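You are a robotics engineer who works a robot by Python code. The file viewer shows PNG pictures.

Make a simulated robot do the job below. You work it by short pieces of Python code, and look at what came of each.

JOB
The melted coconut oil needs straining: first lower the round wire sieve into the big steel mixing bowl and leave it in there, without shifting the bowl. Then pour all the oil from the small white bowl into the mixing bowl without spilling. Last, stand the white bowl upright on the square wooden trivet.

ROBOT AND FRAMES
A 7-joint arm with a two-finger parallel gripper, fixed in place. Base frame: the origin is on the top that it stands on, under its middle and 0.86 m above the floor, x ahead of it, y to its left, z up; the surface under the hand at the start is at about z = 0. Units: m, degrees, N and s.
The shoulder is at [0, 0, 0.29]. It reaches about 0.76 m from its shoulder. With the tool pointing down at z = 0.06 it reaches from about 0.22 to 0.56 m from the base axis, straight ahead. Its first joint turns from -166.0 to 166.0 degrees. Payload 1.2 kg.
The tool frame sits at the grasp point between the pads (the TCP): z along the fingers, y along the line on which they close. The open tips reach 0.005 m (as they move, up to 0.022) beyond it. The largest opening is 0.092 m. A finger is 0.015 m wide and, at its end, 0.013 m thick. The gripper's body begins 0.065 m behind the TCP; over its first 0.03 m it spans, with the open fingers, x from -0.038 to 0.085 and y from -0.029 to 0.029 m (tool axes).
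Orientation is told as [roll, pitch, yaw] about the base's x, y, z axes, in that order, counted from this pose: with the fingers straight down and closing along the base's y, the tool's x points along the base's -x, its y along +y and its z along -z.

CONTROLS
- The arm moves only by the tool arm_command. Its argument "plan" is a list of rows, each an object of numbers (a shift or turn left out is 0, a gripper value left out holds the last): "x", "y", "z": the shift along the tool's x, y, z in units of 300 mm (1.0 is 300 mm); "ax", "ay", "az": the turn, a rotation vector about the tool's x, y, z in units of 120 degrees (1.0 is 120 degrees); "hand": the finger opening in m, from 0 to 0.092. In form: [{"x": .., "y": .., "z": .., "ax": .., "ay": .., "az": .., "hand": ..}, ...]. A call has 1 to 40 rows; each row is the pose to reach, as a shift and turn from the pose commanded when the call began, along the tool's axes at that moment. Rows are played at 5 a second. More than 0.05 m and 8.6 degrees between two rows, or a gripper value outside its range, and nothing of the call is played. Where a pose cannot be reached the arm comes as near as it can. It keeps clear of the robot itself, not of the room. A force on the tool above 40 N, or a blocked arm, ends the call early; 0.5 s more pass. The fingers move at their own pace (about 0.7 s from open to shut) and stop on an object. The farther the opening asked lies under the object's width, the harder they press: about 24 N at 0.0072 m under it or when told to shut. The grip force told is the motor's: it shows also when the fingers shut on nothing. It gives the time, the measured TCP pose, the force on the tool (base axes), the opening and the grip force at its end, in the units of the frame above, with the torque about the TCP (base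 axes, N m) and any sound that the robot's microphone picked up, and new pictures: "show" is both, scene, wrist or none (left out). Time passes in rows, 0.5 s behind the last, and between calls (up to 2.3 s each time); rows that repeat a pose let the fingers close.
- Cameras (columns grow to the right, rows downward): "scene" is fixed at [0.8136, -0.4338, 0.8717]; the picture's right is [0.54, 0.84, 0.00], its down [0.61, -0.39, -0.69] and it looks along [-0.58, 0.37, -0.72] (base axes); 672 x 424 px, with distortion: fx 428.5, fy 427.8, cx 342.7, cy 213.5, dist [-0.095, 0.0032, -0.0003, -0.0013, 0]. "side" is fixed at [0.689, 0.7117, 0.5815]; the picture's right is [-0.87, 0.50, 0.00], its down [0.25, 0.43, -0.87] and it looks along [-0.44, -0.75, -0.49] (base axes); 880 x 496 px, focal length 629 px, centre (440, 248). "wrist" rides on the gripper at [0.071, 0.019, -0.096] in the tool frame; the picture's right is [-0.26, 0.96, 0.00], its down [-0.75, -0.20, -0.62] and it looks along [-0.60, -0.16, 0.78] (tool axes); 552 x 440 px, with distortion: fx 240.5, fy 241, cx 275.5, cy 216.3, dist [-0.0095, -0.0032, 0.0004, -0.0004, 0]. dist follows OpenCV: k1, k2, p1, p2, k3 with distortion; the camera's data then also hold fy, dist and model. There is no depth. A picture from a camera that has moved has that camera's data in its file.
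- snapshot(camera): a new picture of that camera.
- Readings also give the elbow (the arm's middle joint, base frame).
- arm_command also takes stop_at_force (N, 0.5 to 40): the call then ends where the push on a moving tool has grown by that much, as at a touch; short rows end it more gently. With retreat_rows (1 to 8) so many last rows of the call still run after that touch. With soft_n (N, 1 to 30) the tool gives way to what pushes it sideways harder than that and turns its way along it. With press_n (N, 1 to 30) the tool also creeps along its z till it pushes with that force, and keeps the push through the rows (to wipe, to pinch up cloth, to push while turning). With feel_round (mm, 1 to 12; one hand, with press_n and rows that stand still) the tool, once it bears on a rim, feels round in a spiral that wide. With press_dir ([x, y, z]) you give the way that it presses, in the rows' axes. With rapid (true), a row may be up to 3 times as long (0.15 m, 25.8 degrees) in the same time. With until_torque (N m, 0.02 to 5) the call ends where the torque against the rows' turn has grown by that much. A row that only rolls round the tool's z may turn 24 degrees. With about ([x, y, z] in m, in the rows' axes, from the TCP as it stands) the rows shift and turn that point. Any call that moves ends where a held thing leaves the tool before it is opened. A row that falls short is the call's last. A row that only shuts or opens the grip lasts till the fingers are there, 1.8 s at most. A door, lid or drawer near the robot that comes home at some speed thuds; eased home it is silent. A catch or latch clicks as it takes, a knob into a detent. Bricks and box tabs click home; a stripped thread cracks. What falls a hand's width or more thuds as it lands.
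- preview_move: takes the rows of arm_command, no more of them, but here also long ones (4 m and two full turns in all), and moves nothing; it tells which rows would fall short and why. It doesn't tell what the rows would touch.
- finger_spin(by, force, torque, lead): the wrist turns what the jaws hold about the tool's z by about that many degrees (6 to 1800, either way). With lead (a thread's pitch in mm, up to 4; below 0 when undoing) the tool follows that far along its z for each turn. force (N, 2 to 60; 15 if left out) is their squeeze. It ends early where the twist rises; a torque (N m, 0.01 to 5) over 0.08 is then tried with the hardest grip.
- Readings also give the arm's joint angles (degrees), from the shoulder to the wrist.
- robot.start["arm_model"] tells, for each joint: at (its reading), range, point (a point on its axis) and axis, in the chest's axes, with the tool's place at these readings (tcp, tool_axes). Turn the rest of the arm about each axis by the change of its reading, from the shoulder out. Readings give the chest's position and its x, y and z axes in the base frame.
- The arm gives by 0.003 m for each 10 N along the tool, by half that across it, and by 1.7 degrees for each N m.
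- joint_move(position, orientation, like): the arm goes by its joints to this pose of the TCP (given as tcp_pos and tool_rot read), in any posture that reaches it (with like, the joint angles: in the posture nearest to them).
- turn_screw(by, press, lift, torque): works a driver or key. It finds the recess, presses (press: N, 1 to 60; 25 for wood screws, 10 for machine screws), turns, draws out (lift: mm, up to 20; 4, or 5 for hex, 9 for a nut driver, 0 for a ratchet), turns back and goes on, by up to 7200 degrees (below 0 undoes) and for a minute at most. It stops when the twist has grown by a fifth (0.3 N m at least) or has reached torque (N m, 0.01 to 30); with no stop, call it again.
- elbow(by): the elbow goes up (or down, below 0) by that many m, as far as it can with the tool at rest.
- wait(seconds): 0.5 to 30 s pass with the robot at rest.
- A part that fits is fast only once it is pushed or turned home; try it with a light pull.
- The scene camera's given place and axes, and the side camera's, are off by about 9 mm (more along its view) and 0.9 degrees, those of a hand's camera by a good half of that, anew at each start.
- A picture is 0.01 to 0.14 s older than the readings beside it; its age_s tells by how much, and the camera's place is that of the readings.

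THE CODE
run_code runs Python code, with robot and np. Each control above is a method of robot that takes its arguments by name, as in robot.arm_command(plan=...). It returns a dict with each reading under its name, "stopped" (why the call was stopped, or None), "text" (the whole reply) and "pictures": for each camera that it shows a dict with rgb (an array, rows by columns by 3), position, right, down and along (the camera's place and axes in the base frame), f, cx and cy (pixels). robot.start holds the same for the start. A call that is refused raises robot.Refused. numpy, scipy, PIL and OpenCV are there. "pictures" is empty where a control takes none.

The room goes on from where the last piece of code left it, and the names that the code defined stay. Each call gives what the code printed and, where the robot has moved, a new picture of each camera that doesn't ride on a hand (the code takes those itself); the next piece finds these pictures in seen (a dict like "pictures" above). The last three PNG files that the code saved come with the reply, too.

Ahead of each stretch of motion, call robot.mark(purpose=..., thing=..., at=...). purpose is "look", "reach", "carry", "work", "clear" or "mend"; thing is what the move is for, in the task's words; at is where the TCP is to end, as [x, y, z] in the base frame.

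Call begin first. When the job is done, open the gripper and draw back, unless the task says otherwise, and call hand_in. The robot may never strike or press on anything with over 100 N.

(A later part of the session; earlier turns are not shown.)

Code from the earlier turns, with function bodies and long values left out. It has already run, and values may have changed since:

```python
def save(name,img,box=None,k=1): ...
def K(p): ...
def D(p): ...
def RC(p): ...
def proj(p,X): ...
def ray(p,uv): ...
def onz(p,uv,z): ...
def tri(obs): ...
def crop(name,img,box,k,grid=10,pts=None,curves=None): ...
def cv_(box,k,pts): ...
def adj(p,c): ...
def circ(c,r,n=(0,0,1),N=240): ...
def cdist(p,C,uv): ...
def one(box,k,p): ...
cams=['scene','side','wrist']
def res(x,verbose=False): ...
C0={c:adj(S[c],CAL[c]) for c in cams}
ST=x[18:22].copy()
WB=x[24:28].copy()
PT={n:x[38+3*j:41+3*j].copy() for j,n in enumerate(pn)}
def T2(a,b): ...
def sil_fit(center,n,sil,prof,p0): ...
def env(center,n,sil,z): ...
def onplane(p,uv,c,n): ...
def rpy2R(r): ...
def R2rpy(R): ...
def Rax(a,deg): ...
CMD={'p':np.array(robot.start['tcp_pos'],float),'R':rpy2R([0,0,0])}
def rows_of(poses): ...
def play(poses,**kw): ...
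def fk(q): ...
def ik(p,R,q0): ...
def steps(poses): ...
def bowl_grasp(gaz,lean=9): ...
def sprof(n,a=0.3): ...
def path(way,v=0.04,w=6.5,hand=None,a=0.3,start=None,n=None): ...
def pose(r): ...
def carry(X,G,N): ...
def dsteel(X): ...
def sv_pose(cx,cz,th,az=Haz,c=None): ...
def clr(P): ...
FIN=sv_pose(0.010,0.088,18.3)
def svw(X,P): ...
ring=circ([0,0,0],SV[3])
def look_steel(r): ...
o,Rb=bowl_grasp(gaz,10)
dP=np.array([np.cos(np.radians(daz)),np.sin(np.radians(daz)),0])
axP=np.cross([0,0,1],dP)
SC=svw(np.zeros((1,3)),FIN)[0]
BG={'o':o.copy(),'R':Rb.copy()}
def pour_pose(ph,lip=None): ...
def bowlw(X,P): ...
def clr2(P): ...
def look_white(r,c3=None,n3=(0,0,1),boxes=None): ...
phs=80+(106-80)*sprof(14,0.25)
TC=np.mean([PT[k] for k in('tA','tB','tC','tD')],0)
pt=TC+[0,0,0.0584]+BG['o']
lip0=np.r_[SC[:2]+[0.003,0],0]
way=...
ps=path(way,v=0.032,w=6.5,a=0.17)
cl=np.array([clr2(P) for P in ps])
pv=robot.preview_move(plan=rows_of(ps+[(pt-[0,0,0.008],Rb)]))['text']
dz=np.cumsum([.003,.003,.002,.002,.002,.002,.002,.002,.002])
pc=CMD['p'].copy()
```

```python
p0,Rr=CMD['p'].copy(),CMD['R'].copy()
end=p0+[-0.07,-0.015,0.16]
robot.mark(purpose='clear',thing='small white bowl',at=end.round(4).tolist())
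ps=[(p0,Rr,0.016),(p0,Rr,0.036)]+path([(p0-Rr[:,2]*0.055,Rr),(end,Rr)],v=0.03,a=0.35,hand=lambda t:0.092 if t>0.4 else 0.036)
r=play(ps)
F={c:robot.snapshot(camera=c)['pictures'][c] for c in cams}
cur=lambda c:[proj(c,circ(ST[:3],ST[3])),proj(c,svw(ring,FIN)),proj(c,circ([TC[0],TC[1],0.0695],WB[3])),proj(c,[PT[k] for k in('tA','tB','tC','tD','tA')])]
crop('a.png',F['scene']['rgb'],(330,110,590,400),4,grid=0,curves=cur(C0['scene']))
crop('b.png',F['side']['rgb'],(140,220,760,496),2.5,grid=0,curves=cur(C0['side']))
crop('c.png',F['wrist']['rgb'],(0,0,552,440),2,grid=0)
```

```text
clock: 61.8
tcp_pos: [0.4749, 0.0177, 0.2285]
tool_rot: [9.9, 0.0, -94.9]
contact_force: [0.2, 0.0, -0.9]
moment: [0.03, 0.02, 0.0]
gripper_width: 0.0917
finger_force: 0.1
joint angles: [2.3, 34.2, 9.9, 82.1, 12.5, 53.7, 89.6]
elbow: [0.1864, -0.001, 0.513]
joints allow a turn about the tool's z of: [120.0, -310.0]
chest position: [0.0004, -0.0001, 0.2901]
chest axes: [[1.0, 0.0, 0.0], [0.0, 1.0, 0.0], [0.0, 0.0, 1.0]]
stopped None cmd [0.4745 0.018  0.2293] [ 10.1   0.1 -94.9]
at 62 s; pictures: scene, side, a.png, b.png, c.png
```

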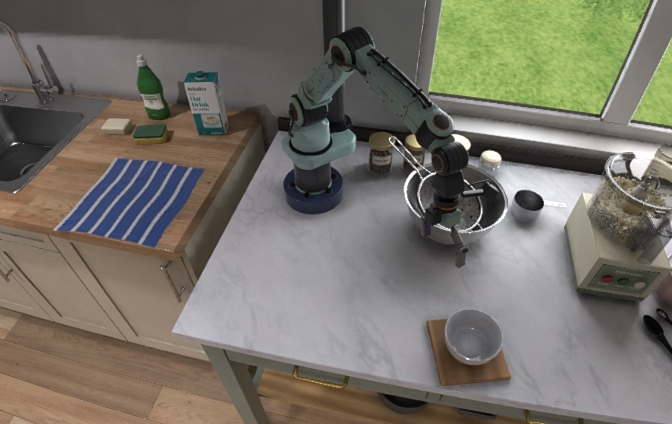

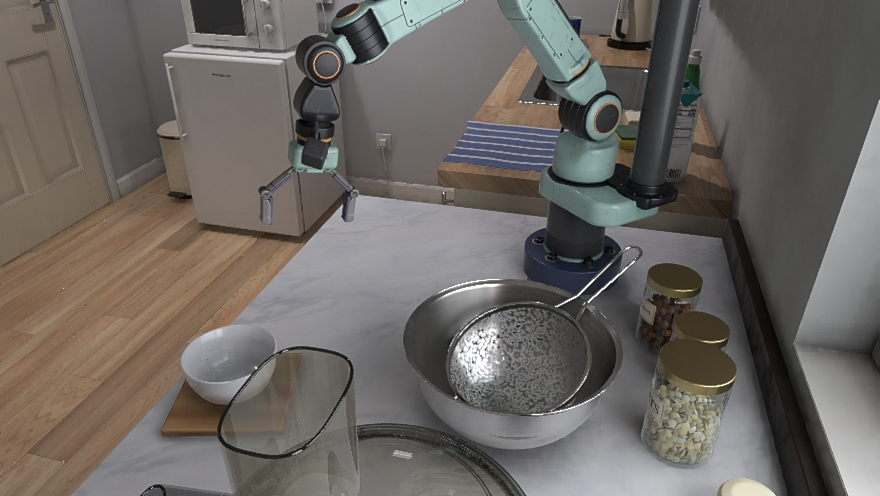

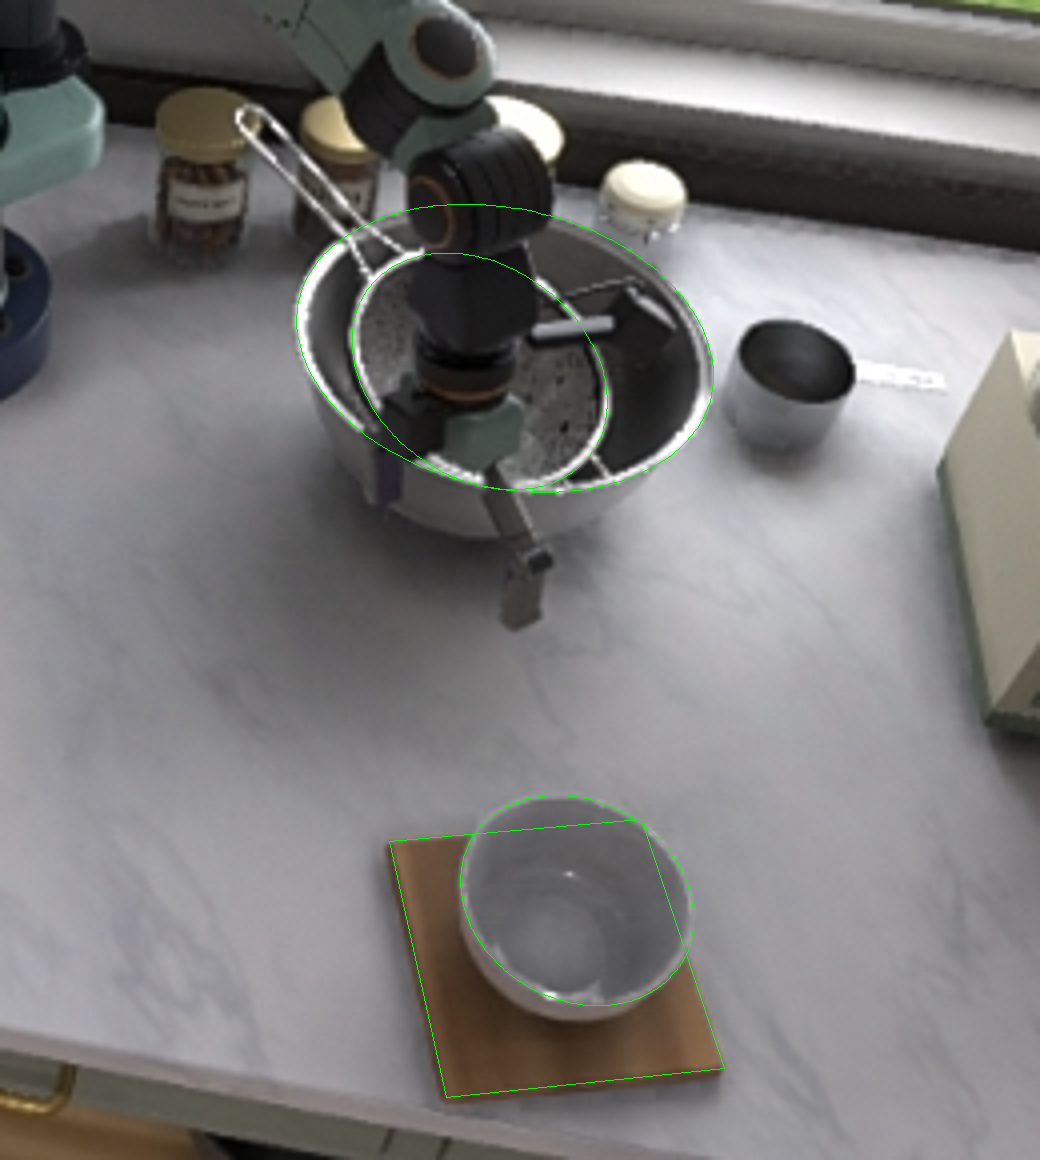

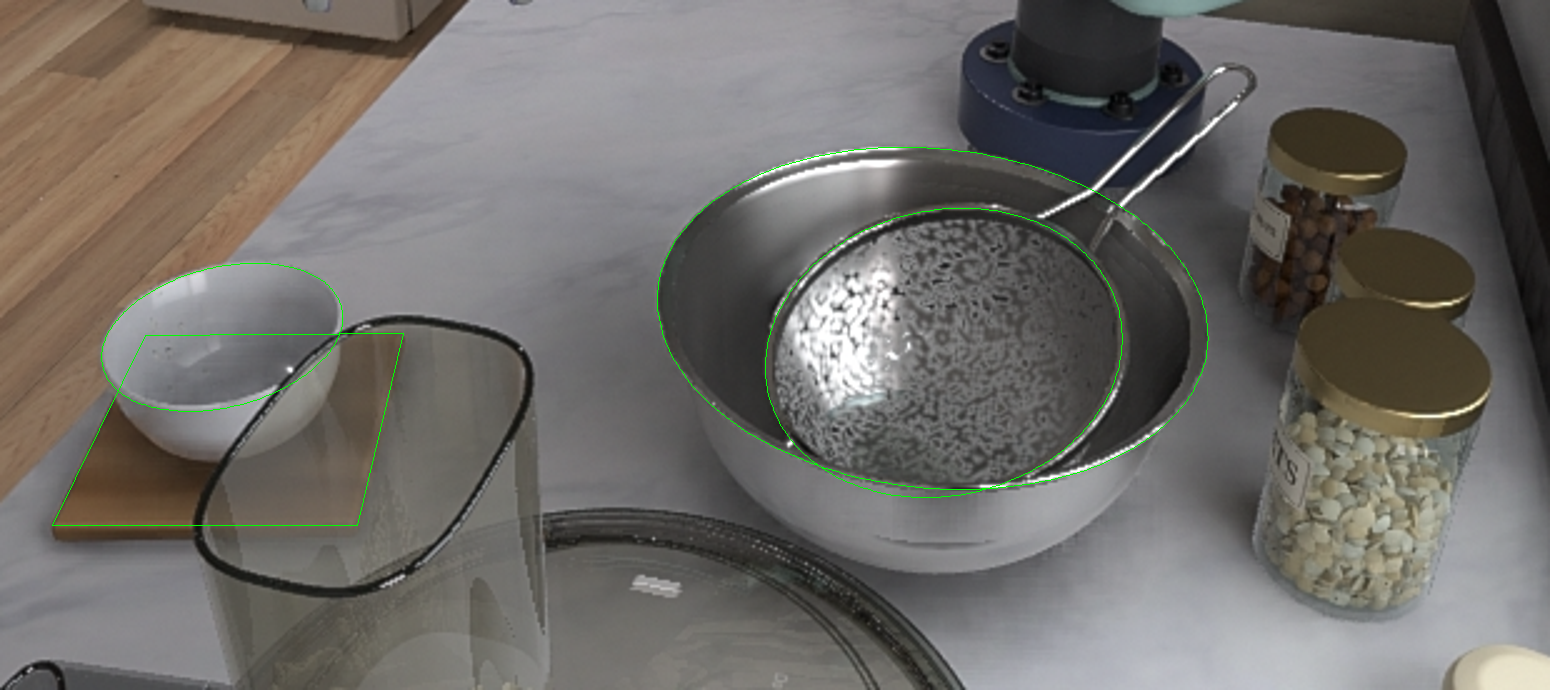

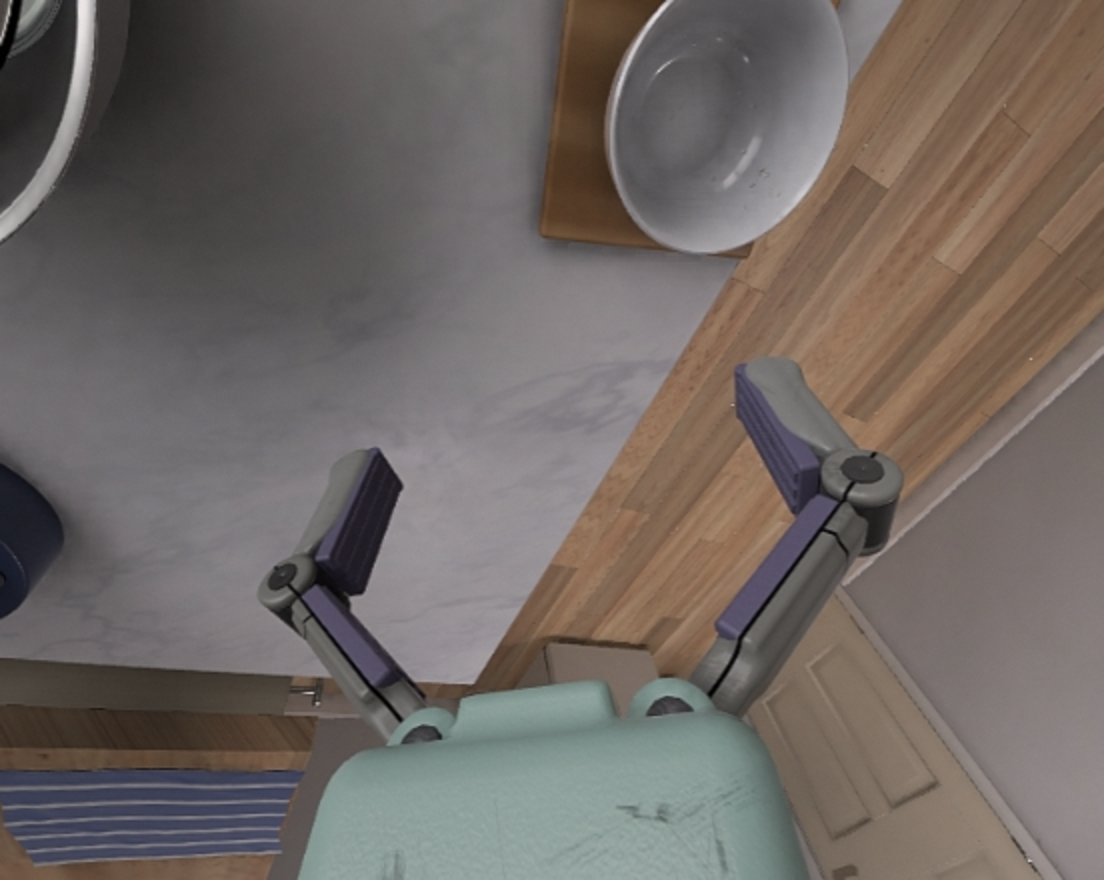

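Request:
hand_in()

```text
Handed in.
```

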